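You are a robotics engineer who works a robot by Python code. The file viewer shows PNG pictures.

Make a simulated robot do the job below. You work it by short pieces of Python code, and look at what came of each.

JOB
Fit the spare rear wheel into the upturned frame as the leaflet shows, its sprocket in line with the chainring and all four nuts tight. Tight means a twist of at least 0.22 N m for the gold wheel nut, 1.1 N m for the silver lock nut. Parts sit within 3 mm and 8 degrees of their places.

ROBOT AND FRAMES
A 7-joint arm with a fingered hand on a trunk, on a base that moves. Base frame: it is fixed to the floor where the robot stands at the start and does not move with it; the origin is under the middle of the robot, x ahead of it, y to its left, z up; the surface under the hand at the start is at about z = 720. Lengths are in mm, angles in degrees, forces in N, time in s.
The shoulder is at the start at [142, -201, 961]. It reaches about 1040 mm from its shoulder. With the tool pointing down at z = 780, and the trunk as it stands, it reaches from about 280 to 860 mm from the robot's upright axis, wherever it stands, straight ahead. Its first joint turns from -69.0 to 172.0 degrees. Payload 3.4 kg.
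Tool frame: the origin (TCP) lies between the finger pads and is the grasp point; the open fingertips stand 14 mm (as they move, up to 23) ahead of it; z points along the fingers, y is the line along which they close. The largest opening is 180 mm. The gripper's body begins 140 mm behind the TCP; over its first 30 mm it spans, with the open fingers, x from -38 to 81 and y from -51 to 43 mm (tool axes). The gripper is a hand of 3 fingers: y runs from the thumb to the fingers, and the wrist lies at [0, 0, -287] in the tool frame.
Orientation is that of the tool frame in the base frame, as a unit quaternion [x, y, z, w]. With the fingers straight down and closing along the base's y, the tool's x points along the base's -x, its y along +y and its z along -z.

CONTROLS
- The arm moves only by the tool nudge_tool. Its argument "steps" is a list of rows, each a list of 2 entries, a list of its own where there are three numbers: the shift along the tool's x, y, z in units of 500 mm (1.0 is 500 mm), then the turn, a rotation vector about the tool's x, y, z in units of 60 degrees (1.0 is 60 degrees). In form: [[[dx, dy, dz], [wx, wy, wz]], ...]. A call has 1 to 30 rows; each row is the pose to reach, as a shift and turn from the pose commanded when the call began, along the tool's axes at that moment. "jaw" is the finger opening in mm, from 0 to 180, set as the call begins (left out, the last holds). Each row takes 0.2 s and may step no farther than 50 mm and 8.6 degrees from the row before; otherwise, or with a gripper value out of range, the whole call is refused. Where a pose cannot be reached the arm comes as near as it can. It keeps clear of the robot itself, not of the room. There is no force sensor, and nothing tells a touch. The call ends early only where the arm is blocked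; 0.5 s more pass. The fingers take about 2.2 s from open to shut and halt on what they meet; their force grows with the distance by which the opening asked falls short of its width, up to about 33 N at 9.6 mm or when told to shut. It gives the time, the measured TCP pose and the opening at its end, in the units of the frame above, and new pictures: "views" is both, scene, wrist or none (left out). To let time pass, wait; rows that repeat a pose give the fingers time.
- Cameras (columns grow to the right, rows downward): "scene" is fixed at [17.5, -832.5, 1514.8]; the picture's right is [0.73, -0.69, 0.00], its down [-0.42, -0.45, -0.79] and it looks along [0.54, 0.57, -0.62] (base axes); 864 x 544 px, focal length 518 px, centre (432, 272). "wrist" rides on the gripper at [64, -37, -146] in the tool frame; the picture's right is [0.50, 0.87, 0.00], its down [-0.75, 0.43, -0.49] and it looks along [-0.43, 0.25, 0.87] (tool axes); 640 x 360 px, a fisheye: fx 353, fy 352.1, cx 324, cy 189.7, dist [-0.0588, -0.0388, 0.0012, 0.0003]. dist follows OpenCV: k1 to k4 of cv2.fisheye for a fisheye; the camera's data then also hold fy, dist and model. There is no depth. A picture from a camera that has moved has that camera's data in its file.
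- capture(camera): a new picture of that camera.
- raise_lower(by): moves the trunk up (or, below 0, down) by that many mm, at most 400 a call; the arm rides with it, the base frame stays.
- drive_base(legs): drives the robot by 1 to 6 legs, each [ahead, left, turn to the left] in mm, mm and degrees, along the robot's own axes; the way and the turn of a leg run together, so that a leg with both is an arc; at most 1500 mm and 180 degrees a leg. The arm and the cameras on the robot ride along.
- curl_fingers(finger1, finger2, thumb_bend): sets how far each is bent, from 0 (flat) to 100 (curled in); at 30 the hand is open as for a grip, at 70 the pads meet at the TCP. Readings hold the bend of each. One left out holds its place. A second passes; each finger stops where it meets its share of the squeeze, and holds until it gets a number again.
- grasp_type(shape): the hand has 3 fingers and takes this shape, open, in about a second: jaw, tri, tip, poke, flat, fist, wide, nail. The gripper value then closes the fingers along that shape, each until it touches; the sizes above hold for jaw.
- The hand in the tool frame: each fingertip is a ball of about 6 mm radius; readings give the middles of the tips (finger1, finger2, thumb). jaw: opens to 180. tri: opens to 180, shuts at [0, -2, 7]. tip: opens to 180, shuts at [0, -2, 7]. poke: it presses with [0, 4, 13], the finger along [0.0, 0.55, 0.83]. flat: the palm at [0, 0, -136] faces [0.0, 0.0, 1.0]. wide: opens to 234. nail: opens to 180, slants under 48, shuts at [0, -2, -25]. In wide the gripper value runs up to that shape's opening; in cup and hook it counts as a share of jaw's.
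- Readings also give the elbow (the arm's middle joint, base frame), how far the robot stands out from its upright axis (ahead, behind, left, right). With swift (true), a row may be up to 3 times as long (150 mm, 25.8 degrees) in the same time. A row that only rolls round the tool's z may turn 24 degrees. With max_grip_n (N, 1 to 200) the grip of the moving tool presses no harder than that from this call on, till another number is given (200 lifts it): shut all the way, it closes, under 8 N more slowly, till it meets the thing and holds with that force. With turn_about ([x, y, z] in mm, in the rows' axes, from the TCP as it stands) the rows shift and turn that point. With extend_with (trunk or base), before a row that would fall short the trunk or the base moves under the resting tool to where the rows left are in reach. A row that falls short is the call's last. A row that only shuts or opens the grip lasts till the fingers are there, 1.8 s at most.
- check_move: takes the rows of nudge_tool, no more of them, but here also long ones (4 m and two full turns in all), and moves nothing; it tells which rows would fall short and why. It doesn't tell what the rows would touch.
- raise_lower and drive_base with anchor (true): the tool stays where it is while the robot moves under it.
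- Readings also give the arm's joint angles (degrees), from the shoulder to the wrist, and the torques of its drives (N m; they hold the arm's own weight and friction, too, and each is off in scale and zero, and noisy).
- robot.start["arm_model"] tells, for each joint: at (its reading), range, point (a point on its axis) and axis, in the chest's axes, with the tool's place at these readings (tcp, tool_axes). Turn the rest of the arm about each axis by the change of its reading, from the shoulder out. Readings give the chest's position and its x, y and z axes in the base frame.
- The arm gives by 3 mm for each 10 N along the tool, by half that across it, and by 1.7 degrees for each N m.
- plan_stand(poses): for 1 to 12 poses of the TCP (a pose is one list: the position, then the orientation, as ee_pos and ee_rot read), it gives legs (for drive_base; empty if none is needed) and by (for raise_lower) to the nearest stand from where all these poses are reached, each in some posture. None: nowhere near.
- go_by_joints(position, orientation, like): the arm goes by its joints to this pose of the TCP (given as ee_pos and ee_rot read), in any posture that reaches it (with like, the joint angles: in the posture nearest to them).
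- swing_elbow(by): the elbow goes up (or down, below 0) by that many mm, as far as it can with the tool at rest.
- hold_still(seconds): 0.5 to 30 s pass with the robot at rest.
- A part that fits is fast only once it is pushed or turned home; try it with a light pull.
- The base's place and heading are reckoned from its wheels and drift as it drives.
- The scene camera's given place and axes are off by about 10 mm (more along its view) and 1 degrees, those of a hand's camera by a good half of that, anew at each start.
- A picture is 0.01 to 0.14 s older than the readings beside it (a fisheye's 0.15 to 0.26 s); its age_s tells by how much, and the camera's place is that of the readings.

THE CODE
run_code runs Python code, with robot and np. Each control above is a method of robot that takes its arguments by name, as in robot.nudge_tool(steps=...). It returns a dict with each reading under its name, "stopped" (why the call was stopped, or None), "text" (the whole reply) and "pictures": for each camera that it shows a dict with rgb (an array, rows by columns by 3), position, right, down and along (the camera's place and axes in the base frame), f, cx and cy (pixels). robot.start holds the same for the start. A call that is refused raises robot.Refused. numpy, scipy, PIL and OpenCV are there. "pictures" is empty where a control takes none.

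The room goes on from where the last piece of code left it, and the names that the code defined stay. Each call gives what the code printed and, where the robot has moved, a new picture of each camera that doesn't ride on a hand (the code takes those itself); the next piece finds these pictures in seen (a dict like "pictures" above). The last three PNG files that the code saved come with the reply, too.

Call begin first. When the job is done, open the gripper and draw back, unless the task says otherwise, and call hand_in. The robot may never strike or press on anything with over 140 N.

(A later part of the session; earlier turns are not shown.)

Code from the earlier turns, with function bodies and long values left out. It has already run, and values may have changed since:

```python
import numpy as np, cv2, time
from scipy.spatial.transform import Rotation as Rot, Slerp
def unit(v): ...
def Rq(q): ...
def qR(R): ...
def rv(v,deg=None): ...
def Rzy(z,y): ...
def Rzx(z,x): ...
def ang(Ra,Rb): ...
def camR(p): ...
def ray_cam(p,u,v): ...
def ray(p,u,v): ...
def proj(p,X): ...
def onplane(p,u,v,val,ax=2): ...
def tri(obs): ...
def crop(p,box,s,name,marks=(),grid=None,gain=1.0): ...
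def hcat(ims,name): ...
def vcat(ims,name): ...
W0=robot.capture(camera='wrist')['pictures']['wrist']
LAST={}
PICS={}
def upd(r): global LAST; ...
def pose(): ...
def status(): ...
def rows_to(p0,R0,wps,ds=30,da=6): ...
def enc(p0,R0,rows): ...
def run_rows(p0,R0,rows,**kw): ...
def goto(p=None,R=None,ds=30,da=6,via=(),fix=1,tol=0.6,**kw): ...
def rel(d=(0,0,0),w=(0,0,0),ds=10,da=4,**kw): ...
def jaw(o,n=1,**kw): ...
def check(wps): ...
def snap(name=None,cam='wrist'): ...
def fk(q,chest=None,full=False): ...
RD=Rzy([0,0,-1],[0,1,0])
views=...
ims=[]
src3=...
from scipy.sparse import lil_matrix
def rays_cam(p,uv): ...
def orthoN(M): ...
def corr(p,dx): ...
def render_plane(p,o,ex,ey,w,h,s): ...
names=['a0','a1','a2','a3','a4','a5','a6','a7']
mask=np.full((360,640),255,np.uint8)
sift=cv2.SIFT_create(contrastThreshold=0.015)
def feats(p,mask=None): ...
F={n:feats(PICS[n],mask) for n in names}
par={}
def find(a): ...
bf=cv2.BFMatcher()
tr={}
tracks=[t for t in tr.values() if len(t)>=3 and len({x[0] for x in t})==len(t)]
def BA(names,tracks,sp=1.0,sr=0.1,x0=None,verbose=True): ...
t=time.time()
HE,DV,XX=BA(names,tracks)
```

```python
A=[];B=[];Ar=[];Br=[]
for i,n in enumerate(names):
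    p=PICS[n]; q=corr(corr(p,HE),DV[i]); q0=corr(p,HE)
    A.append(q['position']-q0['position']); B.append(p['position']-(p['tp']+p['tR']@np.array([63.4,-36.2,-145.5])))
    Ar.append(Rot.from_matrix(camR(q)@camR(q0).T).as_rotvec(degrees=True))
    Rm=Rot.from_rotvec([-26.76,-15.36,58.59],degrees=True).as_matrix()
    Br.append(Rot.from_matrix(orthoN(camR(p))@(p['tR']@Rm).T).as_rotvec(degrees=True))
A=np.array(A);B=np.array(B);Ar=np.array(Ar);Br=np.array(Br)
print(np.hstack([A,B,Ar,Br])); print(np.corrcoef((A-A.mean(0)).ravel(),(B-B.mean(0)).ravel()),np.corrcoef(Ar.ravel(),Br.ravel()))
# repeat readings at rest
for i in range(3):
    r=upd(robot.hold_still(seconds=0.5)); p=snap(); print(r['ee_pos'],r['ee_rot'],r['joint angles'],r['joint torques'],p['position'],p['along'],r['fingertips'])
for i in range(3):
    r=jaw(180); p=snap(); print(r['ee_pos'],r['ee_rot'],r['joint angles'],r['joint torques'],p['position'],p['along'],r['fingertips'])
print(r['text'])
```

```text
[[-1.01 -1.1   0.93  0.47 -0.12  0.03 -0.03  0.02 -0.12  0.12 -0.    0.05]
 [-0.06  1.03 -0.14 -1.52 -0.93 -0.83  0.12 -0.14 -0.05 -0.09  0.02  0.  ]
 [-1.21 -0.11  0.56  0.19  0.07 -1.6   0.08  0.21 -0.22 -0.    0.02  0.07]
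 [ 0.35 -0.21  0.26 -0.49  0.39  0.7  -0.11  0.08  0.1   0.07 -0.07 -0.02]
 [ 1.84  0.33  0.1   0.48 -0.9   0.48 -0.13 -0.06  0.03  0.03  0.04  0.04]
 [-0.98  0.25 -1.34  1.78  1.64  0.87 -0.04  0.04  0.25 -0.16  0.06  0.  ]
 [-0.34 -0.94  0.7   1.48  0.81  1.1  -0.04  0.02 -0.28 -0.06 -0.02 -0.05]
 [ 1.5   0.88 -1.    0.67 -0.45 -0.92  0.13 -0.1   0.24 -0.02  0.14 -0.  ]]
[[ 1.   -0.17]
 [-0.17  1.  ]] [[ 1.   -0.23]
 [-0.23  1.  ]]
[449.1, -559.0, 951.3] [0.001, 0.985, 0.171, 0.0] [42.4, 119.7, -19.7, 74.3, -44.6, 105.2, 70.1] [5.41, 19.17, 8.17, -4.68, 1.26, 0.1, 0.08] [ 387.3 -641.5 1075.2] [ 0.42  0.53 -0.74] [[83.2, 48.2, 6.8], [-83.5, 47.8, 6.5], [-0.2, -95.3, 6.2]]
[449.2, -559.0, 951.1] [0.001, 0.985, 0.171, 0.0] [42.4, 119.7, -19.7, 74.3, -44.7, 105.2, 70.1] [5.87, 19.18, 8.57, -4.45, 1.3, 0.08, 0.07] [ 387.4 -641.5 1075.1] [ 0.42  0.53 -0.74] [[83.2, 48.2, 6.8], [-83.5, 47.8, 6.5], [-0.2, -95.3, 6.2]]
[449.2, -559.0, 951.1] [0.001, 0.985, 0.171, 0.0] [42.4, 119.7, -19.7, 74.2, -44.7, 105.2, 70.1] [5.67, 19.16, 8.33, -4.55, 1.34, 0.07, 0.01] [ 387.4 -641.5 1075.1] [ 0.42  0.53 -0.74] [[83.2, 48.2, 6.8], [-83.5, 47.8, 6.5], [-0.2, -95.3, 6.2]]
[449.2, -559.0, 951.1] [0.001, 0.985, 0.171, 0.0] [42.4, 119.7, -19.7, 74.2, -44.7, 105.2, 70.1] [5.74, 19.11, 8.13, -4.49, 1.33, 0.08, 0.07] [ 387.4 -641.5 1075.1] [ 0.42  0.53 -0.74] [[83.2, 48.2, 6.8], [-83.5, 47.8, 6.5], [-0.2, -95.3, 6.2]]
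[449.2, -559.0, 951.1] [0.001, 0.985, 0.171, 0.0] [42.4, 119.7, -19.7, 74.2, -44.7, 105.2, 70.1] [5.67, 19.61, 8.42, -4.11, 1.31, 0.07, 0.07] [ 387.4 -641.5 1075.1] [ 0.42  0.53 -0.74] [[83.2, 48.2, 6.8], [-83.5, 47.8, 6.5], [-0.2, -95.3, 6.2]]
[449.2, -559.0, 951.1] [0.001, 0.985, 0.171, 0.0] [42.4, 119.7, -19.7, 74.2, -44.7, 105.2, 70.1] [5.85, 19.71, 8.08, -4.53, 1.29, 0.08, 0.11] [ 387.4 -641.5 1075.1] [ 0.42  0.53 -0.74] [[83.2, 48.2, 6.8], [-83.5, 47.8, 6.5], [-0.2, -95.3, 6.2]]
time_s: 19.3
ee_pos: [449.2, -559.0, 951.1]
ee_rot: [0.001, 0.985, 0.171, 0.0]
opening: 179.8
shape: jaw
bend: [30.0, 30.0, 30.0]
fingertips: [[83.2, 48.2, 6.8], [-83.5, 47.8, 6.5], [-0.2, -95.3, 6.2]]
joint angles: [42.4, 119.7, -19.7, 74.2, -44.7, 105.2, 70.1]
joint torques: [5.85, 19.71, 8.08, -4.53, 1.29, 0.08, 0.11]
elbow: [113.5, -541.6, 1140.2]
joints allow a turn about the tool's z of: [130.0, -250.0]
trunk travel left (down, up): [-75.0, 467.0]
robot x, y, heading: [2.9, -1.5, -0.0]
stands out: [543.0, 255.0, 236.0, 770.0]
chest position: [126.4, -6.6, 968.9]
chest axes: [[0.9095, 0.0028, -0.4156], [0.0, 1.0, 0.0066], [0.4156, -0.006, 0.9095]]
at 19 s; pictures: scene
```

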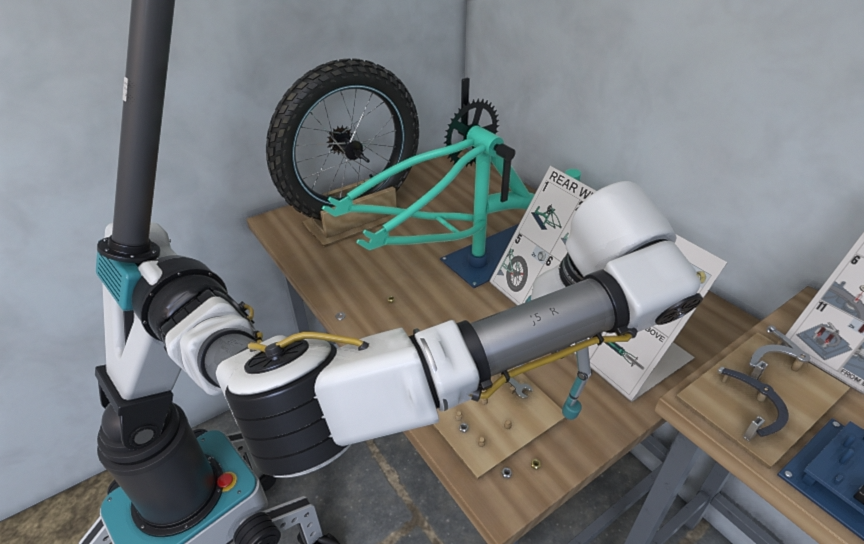

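```python
src4 = r'''
CAM_P=np.array([63.6,-36.6,-145.7]); CAM_R=Rot.from_rotvec([-26.76,-15.36,58.59],degrees=True).as_matrix()
CMD=[None,None]
def meas():
    return np.array(LAST['ee_pos'],float), Rq(LAST['ee_rot'])
def sync(a=1.0):
    p,R=meas()
    if CMD[0] is None or a>=1: CMD[0],CMD[1]=p,R
    else:
        CMD[0]=CMD[0]+a*(p-CMD[0]); CMD[1]=CMD[1]@rv(a*Rot.from_matrix(CMD[1].T@R).as_rotvec(degrees=True))
def pose(): return CMD[0].copy(),CMD[1].copy()
def dev():
    p,R=meas(); return p-CMD[0], Rot.from_matrix(R@CMD[1].T).as_rotvec(degrees=True)
def status():
    p,R=meas(); d,w=dev()
    print('t',LAST['time_s'],'pos',p,'z',R[:,2],'y',R[:,1],'dev',d,w,'open',LAST['opening'],'q',LAST['joint angles'],'elbow',LAST['elbow'])
def run_rows(rows,**kw):
    r=None; i=0
    while i<len(rows):
        p0,R0=pose(); n=30
        while n>1 and any(ang(R0,R)>170 for _,R in rows[i:i+n]): n-=1
        ch=rows[i:i+n]
        r=upd(robot.nudge_tool(steps=enc(p0,R0,ch),**kw))
        kw.pop('jaw',None)
        CMD[0],CMD[1]=np.array(ch[-1][0],float),orthoN(ch[-1][1])
        d,w=dev()
        if r.get('stopped') or 'short' in r['text']:
            print(r['text']); sync(); r['bad']=True; return r
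        i+=n
    return r
def goto(p=None,R=None,ds=30,da=6,via=(),free=True,**kw):
    p0,R0=pose()
    p=p0 if p is None else np.array(p,float); R=R0 if R is None else R
    r=run_rows(rows_to(p0,R0,list(via)+[(p,R)],ds,da),**kw)
    d,w=dev()
    if np.linalg.norm(d)>4 or np.linalg.norm(w)>1.5: print('DEV',d,w)
    elif free and np.linalg.norm(p-p0)>40: sync(0.25)
    return r
def rel(d=(0,0,0),w=(0,0,0),ds=10,da=4,**kw):
    p0,R0=pose()
    return run_rows(rows_to(p0,R0,[(p0+np.array(d,float),rv(w)@R0)],ds,da),**kw)
def trel(d=(0,0,0),w=(0,0,0),ds=10,da=4,**kw):
    p0,R0=pose()
    return run_rows(rows_to(p0,R0,[(p0+R0@np.array(d,float),R0@rv(w))],ds,da),**kw)
def snap(name=None,cam='wrist',usecmd=True):
    raw=dict(robot.capture(camera=cam)['pictures'][cam])
    p=dict(raw); p['tp'],p['tR']=meas(); p['cp'],p['cR']=pose(); p['tips']=np.array(LAST['fingertips']); p['base']=LAST['robot x, y, heading']; p['q']=LAST['joint angles']
    if cam=='wrist':
        R1=orthoN(camR(raw))@CAM_R.T; p1=raw['position']-R1@CAM_P
        Rs=[R1,p['tR']]; Ps=[p1,p['tp']]
        if usecmd and np.linalg.norm(p['cp']-(p1+p['tp'])/2)<2.5 and ang(p['cR'],R1)<0.6: Rs.append(p['cR']); Ps.append(p['cp'])
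        p['P']=np.mean(Ps,0); p['R']=orthoN(np.sum(Rs,0)); setcam(p)
    else: p=corr(p,SC)
    if name: PICS[name]=p
    return p
def setcam(p,he=None):
    he=HE if he is None else he
    p['position']=p['P']+p['R']@(CAM_P+CAM_R@he[:3]); Rc=p['R']@CAM_R@rv(he[3:]); p['right'],p['down'],p['along']=Rc.T
    return p
def toolcam(p=None):
    q={k:W0[k] for k in ('f','fy','cx','cy','dist','model')}; q['P']=np.zeros(3); q['R']=np.eye(3)
    if p is not None: q['rgb']=p['rgb']
    return setcam(q)
def shape(s):
    return upd(robot.grasp_type(shape=s))
'''
open('util4.py','w').write(src4); exec(src4)
SC=np.zeros(6)
for n in names:
    p=PICS[n]; R1=orthoN(camR(p))@CAM_R.T; p1=p['position']-R1@CAM_P
    p['P']=(p1+p['tp'])/2; p['R']=orthoN(R1+p['tR']); setcam(p)
sync()
goto([500,-480,900],RD); status()
ims=[];ims2=[]
for s,o in [('jaw',15),('tri',15),('tip',15),('nail',48),('nail',25),('nail',15)]:
    if LAST['shape']!=s: shape(s)
    jaw(o,3); print(s,o,LAST['opening'],LAST['fingertips'],LAST['bend'])
    p=snap(f'h_{s}{o}'); ims.append(crop(p,(0,0,640,360),1,None,marks=proj(toolcam(),np.array(LAST['fingertips']))))
    q=snap(cam='scene'); c=proj(q,pose()[0]); ims2.append(crop(q,(c[0]-50,c[1]-80,c[0]+50,c[1]+30),4,None))
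vcat([hcat(ims[0:2],None),hcat(ims[2:4],None),hcat(ims[4:6],None)],'w.png')
vcat([hcat(ims2[0:3],None),hcat(ims2[3:6],None)],'s.png')
```

```text
t 20.7 pos [ 500.9 -480.1  899.5] z [-0.  0. -1.] y [0. 1. 0.] dev [ 0.67 -0.08 -0.38] [ 0.17  0.17 -0.  ] open 179.8 q [32.3, 128.5, -10.5, 96.2, -52.3, 85.9, 88.4] elbow [141.5, -506.1, 1199.8]
jaw 15 14.6 [[12.3, 6.9, 7.9], [-12.2, 7.2, 8.4], [0.9, -14.8, 7.4]] [66.0, 67.0, 66.0]
tri 15 14.2 [[12.2, 7.6, 7.1], [-11.7, 6.4, 6.9], [-0.2, -13.5, 8.0]] [67.0, 67.0, 67.0]
tip 15 16.2 [[11.6, 6.7, 6.5], [-12.0, 6.5, 6.7], [0.1, -13.9, 6.7]] [67.0, 67.0, 66.0]
nail 48 47.8 [[27.2, 14.5, -25.3], [-26.0, 15.4, -23.8], [-0.2, -29.9, -24.3]] [64.0, 64.0, 48.0]
nail 25 24.9 [[16.0, 8.9, -24.8], [-15.9, 8.9, -25.6], [-0.2, -18.8, -25.3]] [70.0, 70.0, 48.0]
nail 15 15.0 [[12.4, 7.1, -25.2], [-11.5, 7.0, -25.4], [0.3, -13.7, -24.8]] [72.0, 72.0, 48.0]
at 37 s; pictures: scene, w.png, s.png
```

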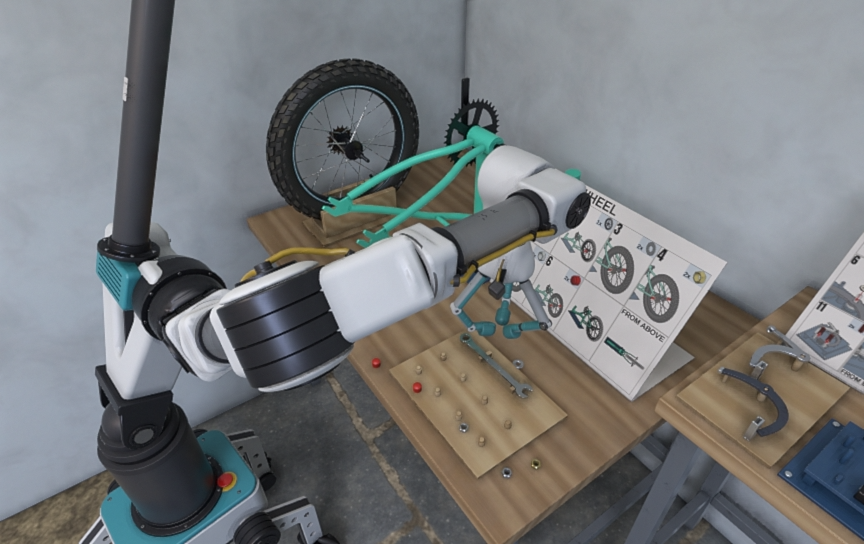

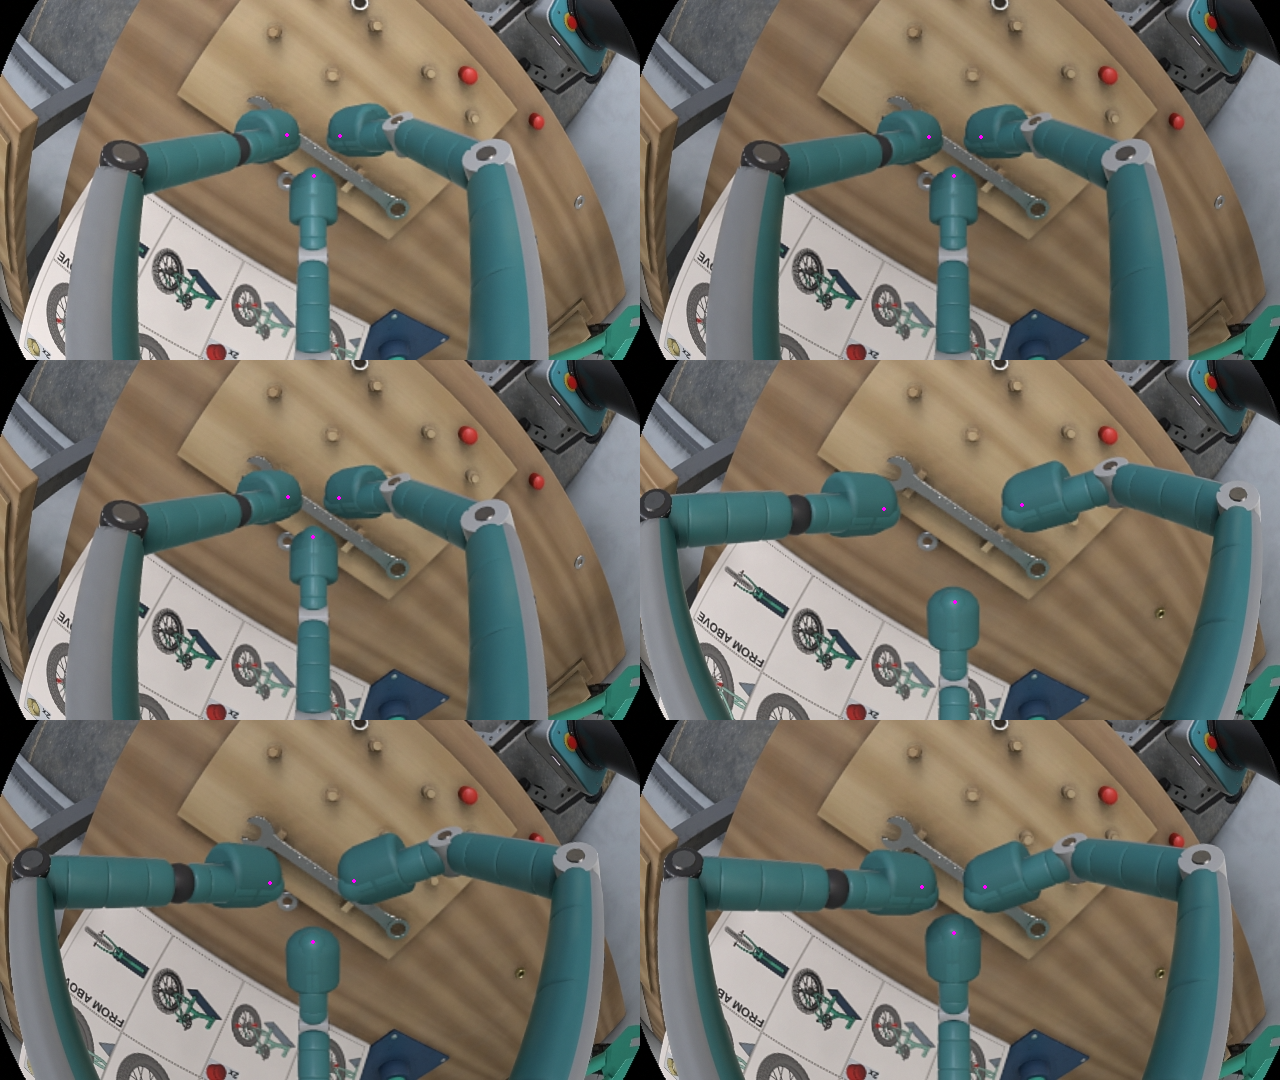

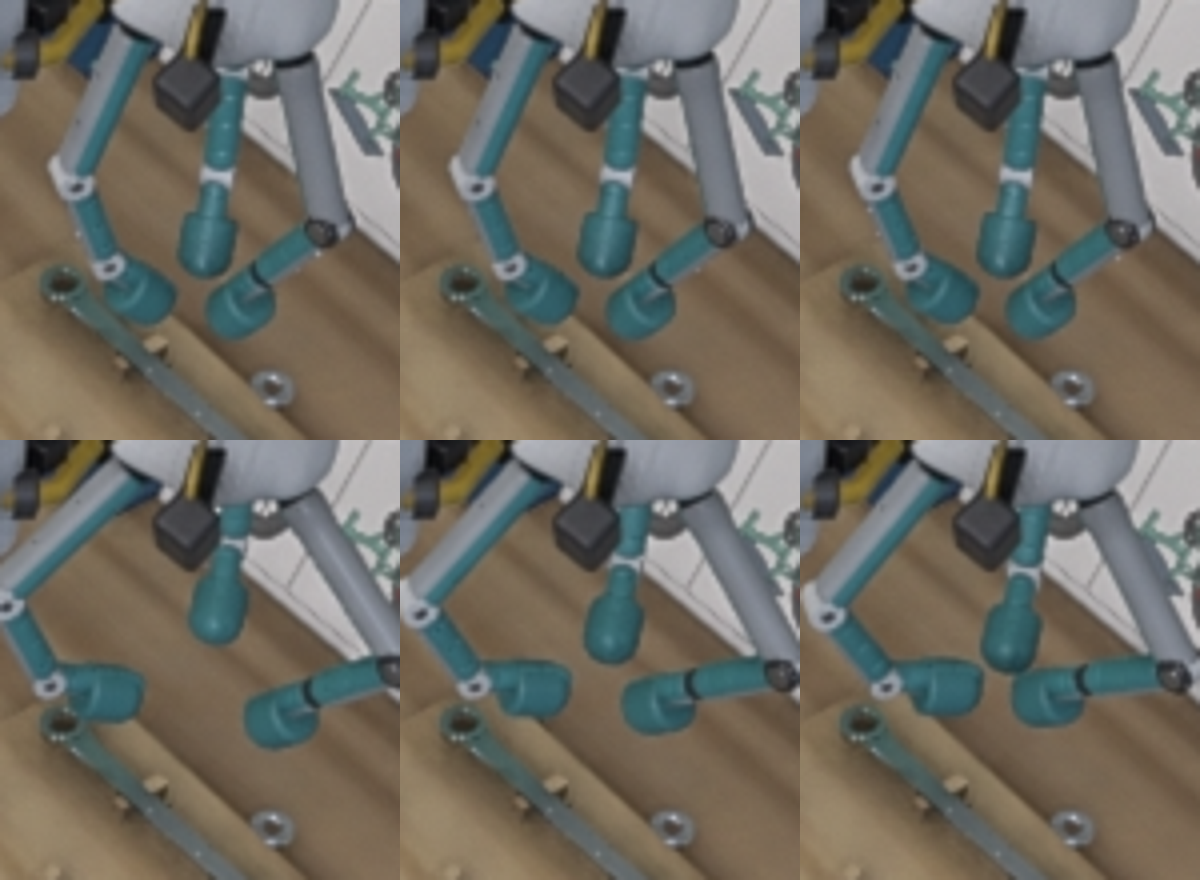

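```python
shape('jaw')
views={
'b1':([420,-400,1050],rv([25,0,0])@rv([0,0,40])@RD),
'b2':([400,-280,1130],rv([10,-15,0])@rv([0,0,0])@RD),
'b3':([380,-150,1130],rv([0,-15,0])@rv([0,0,-30])@RD),
'b4':([380,-40,1170],rv([15,-20,0])@rv([0,0,0])@RD),
}
print(check(list(views.values())))
ims=[]
for k,(P,R) in views.items():
    r=goto(P,R); status(); ims.append(crop(snap(k),(0,0,640,360),1.5,None))
    if r.get('bad'): break
vcat([hcat(ims[0:2],None),hcat(ims[2:4],None)],'w.png')
```

```text
every row is in reach
fingertips at the last pose, as now bent (base frame): [[303.0, 11.0, 1147.0], [457.0, 5.0, 1202.0], [387.0, -130.0, 1138.0]]
t 40.6 pos [ 419.8 -401.7 1049. ] z [-0.    0.42 -0.91] y [-0.65  0.69  0.32] dev [-0.15 -1.27 -0.75] [ 0.04 -0.02  0.18] open 179.5 q [47.1, 119.7, -2.7, 89.6, -34.7, 109.3, 57.1] elbow [96.7, -535.8, 1147.5]
t 42.8 pos [ 401.9 -280.3 1129. ] z [ 0.26  0.17 -0.95] y [-0.02  0.99  0.17] dev [ 1.42 -0.23 -0.75] [-0.08 -0.05 -0.01] open 179.5 q [51.8, 138.2, 9.2, 101.7, -28.9, 96.5, 107.3] elbow [32.2, -455.5, 1233.2]
t 44.6 pos [ 378.1 -149.8 1130.2] z [ 0.26  0.   -0.97] y [0.48 0.87 0.13] dev [-1.42  0.15  0.15] [-0.01 -0.08  0.06] open 179.5 q [41.5, 147.4, 32.8, 105.5, -26.0, 94.9, 155.9] elbow [69.6, -394.5, 1288.4]
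t 46.4 pos [ 379.2  -40.8 1170.8] z [ 0.34  0.25 -0.91] y [-0.05  0.97  0.25] dev [-0.6 -0.6  0.6] [-0.19  0.08  0.15] open 179.5 q [32.2, 145.6, 49.8, 102.1, -22.1, 85.4, 140.1] elbow [115.0, -397.1, 1289.9]
at 46 s; pictures: scene, w.png
```

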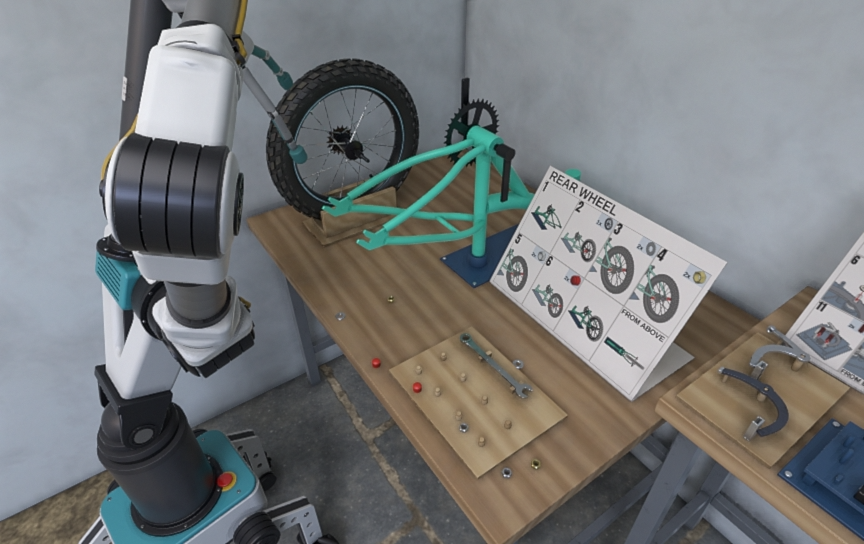

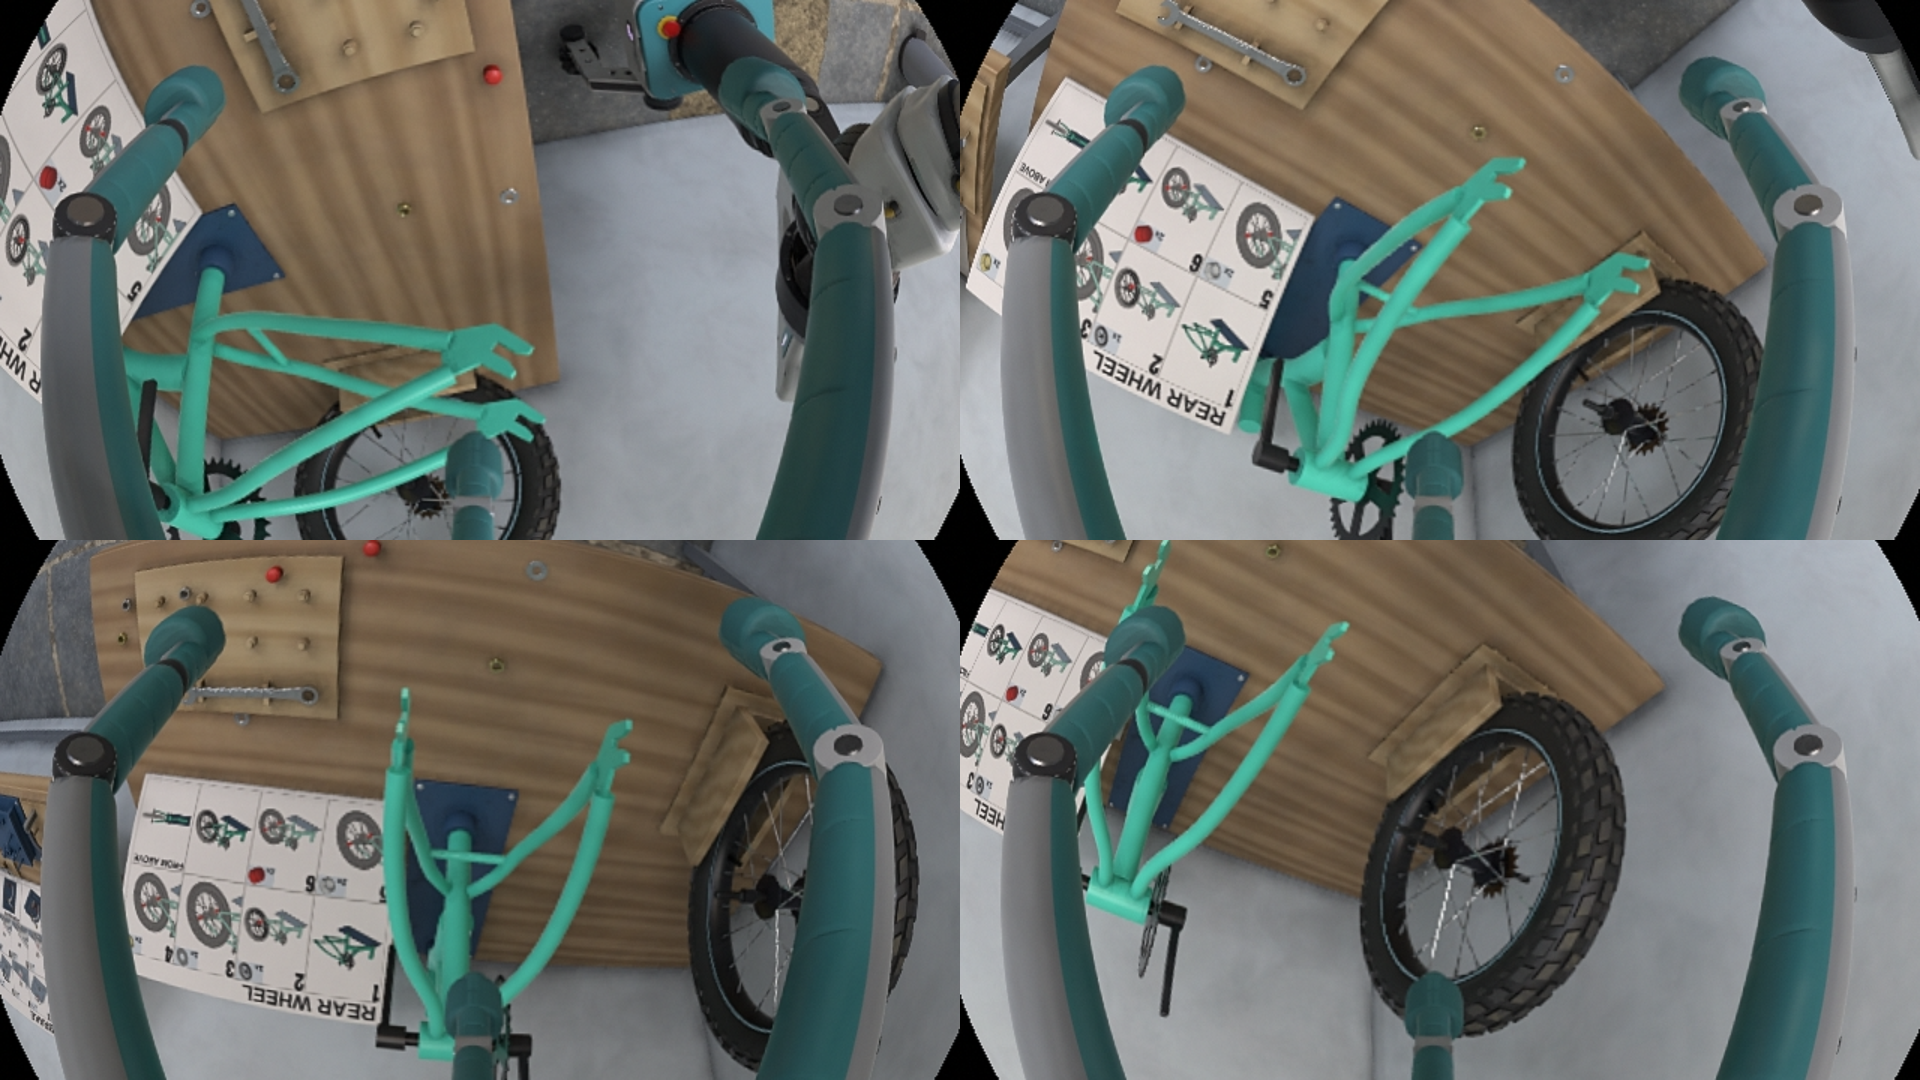

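```python
S1=snap('S1',cam='scene')
a=crop(PICS['b1'],(280,200,380,310),7,None,grid=10); b=crop(PICS['b2'],(310,90,480,220),6,None,grid=10)
hcat([a,b],'c1.png')
a=crop(PICS['b3'],(240,85,440,190),6,None,grid=10); b=crop(PICS['b4'],(180,40,280,120),7,None,grid=10)
hcat([a,b],'c2.png')
a=crop(PICS['b2'],(400,245,490,320),7,None,grid=10,gain=2); b=crop(PICS['b4'],(300,180,400,255),7,None,grid=10,gain=2); c=crop(S1,(315,120,385,175),9,None,grid=10,gain=2)
hcat([a,b,c],'c3.png')
```

```text
at 46 s; pictures: c1.png, c2.png, c3.png
```

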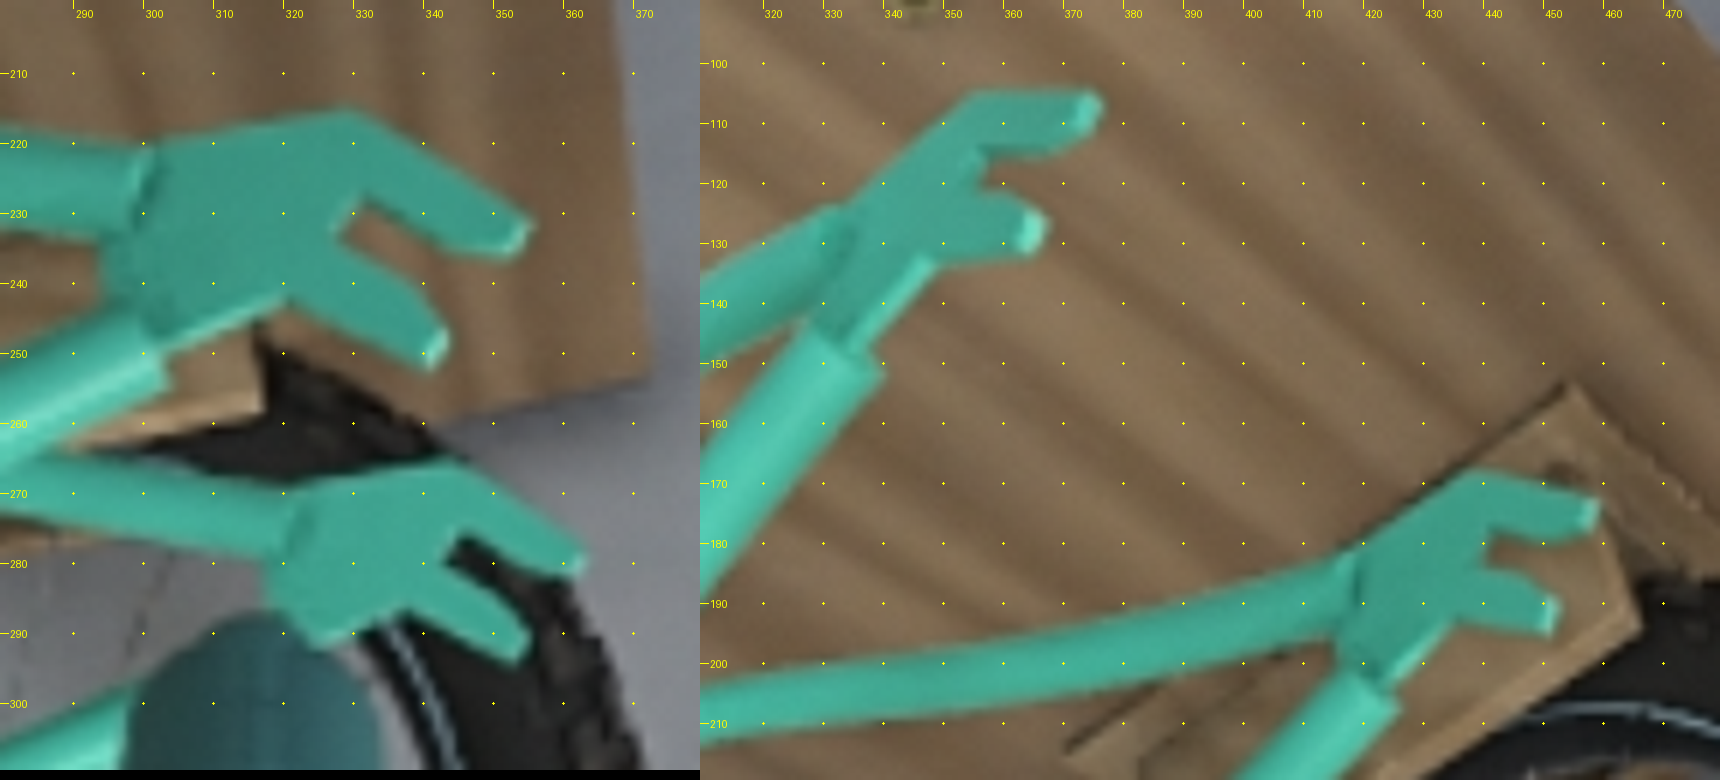

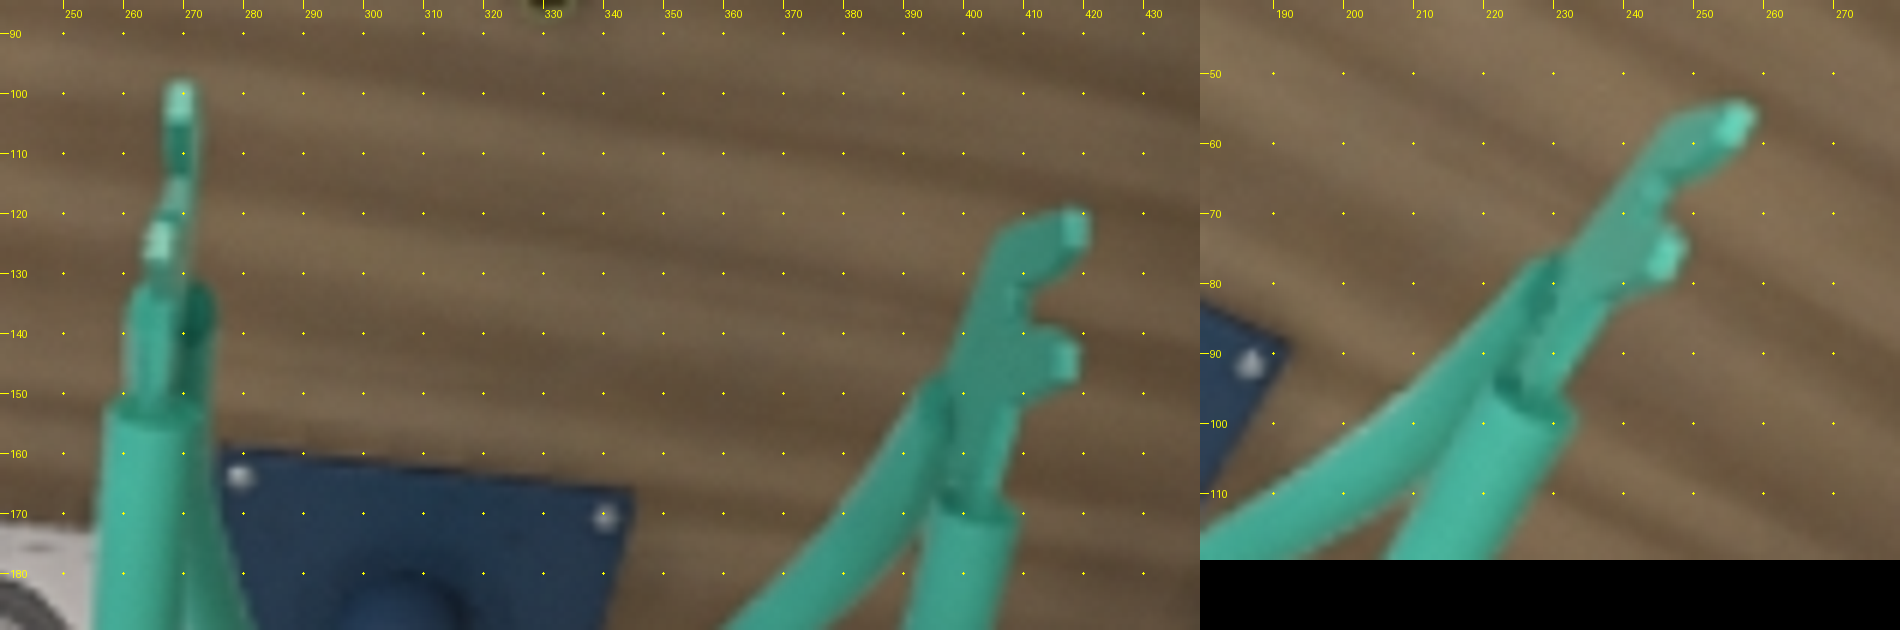

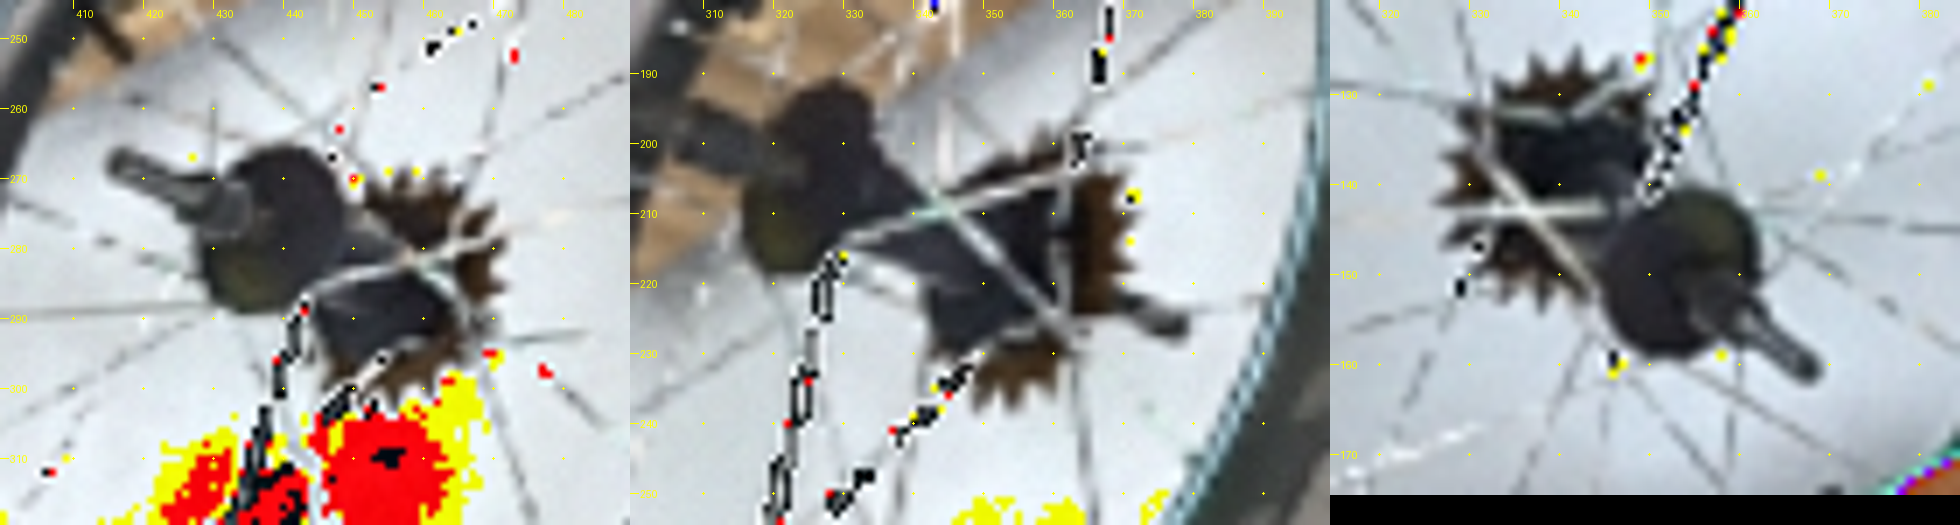

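```python
P=PICS
def T(**kw):
    X,e=tri([(P[k],*v) for k,v in kw.items()]); return X,e
K={}
K['Rlo']=T(b1=(353.8,233.7),b2=(374.2,108),b3=(269.4,101.3))
K['Rup']=T(b1=(342.2,249.8),b2=(364.5,128),b3=(266,124.5))
K['Llo']=T(b1=(362.2,279.8),b2=(457.8,174.8),b3=(418.7,122.5),b4=(256,57))
K['Lup']=T(b1=(354,292),b2=(451.5,191.8),b3=(417.3,144.6),b4=(246,75.6))
K['Rbot']=T(b1=(329,230.5),b2=(355.3,117.7))
K['Lbot']=T(b1=(343.5,277.5),b2=(440,180.7),b3=(409,134.5),b4=(244.5,67))
K['scr1']=T(b3=(279.5,163.7),a1=(355,266),b1=(154.5,141))
K['scr2']=T(b3=(340.2,170.6),b4=(186.7,91.5),a1=(399,290.5))
for k,v in K.items(): print(k,*v)
# loose parts: refine by nearest blob guess
guess={'washerA':(452,-70),'goldA':(572,-103),'capA':(424,-235),'capB':(443,-338),'silvA':(442,-464),'goldB':(480,-597),'washerB':(631,-434),'silvB':(420,-580)}
obs={'washerA':dict(a0=(428,133),a1=(502,179),a6=(460,281),b1=(339,130.5),b2=(402,49.5)),
'goldA':dict(a0=(375,173.5),a1=(452,218),a6=(384,299.5),b1=(270,139),b2=(345.5,88),b3=(331,82.5)),
'capA':dict(a0=(358.3,68.7),a1=(449,118),a6=(449,191.5),b1=(328,49.5)),
'capB':dict(a0=(294,44),a1=(389.5,90),a6=(404,123)),
'silvA':dict(a0=(227,12.5),a1=(316,47.5),a6=(346.5,21),a5=(265,56)),
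'goldB':dict(a1=(224,32),a4=(201.5,59.5),a5=(245.5,172.5),a7=(200,27)),
'silvB':dict(a1=(253.5,10),a4=(212,12),a5=(216,137)),
'washerB':dict(a1=(274,162),a4=(377,162),a5=(438,122),a6=(208,138),a7=(269,183))}
for k,o in obs.items(): K[k]=T(**o); print(k,*K[k])
```

```text
Rlo [ 436.76 -192.16  981.86] [0.7, 1.6, 1.2]
Rup [ 451.87 -194.79  997.36] [0.8, 1.8, 1.4]
Llo [458.48 -52.   982.64] [1.2, 2.0, 1.2, 1.7]
Lup [473.14 -54.52 998.31] [1.2, 2.1, 1.1, 1.6]
Rbot [ 460.57 -198.12  973.63] [0.1, 0.1]
Lbot [482.39 -55.58 972.34] [1.0, 2.4, 2.6, 1.4]
scr1 [ 724.3  -224.38  732.27] [0.2, 1.9, 1.8]
scr2 [ 747.99 -102.13  727.82] [1.2, 1.5, 0.8]
washerA [434.69 -92.6  731.83] [0.5, 1.1, 1.0, 1.5, 1.9]
goldA [ 547.27 -128.78  733.  ] [1.2, 1.0, 0.6, 1.9, 1.5, 1.2]
capA [ 403.34 -257.19  735.39] [1.2, 1.3, 0.8, 1.2]
capB [ 418.42 -363.61  738.26] [0.9, 0.9, 1.3]
silvA [ 419.22 -484.68  734.71] [0.9, 0.9, 1.3, 0.7]
goldB [ 457.92 -614.32  725.23] [1.0, 1.7, 0.7, 0.4]
silvB [ 410.39 -590.9   726.07] [0.7, 1.4, 0.6]
washerB [ 611.11 -453.14  722.42] [0.4, 2.0, 2.3, 1.6, 1.0]
at 46 s; pictures: none, as the robot has not moved
```

```python
crop(S1,(310,180,410,260),10,'c1.png',grid=10)
crop(S1,(325,240,565,490),5,'c2.png',grid=10)
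```

```text
at 46 s; pictures: c1.png, c2.png
```

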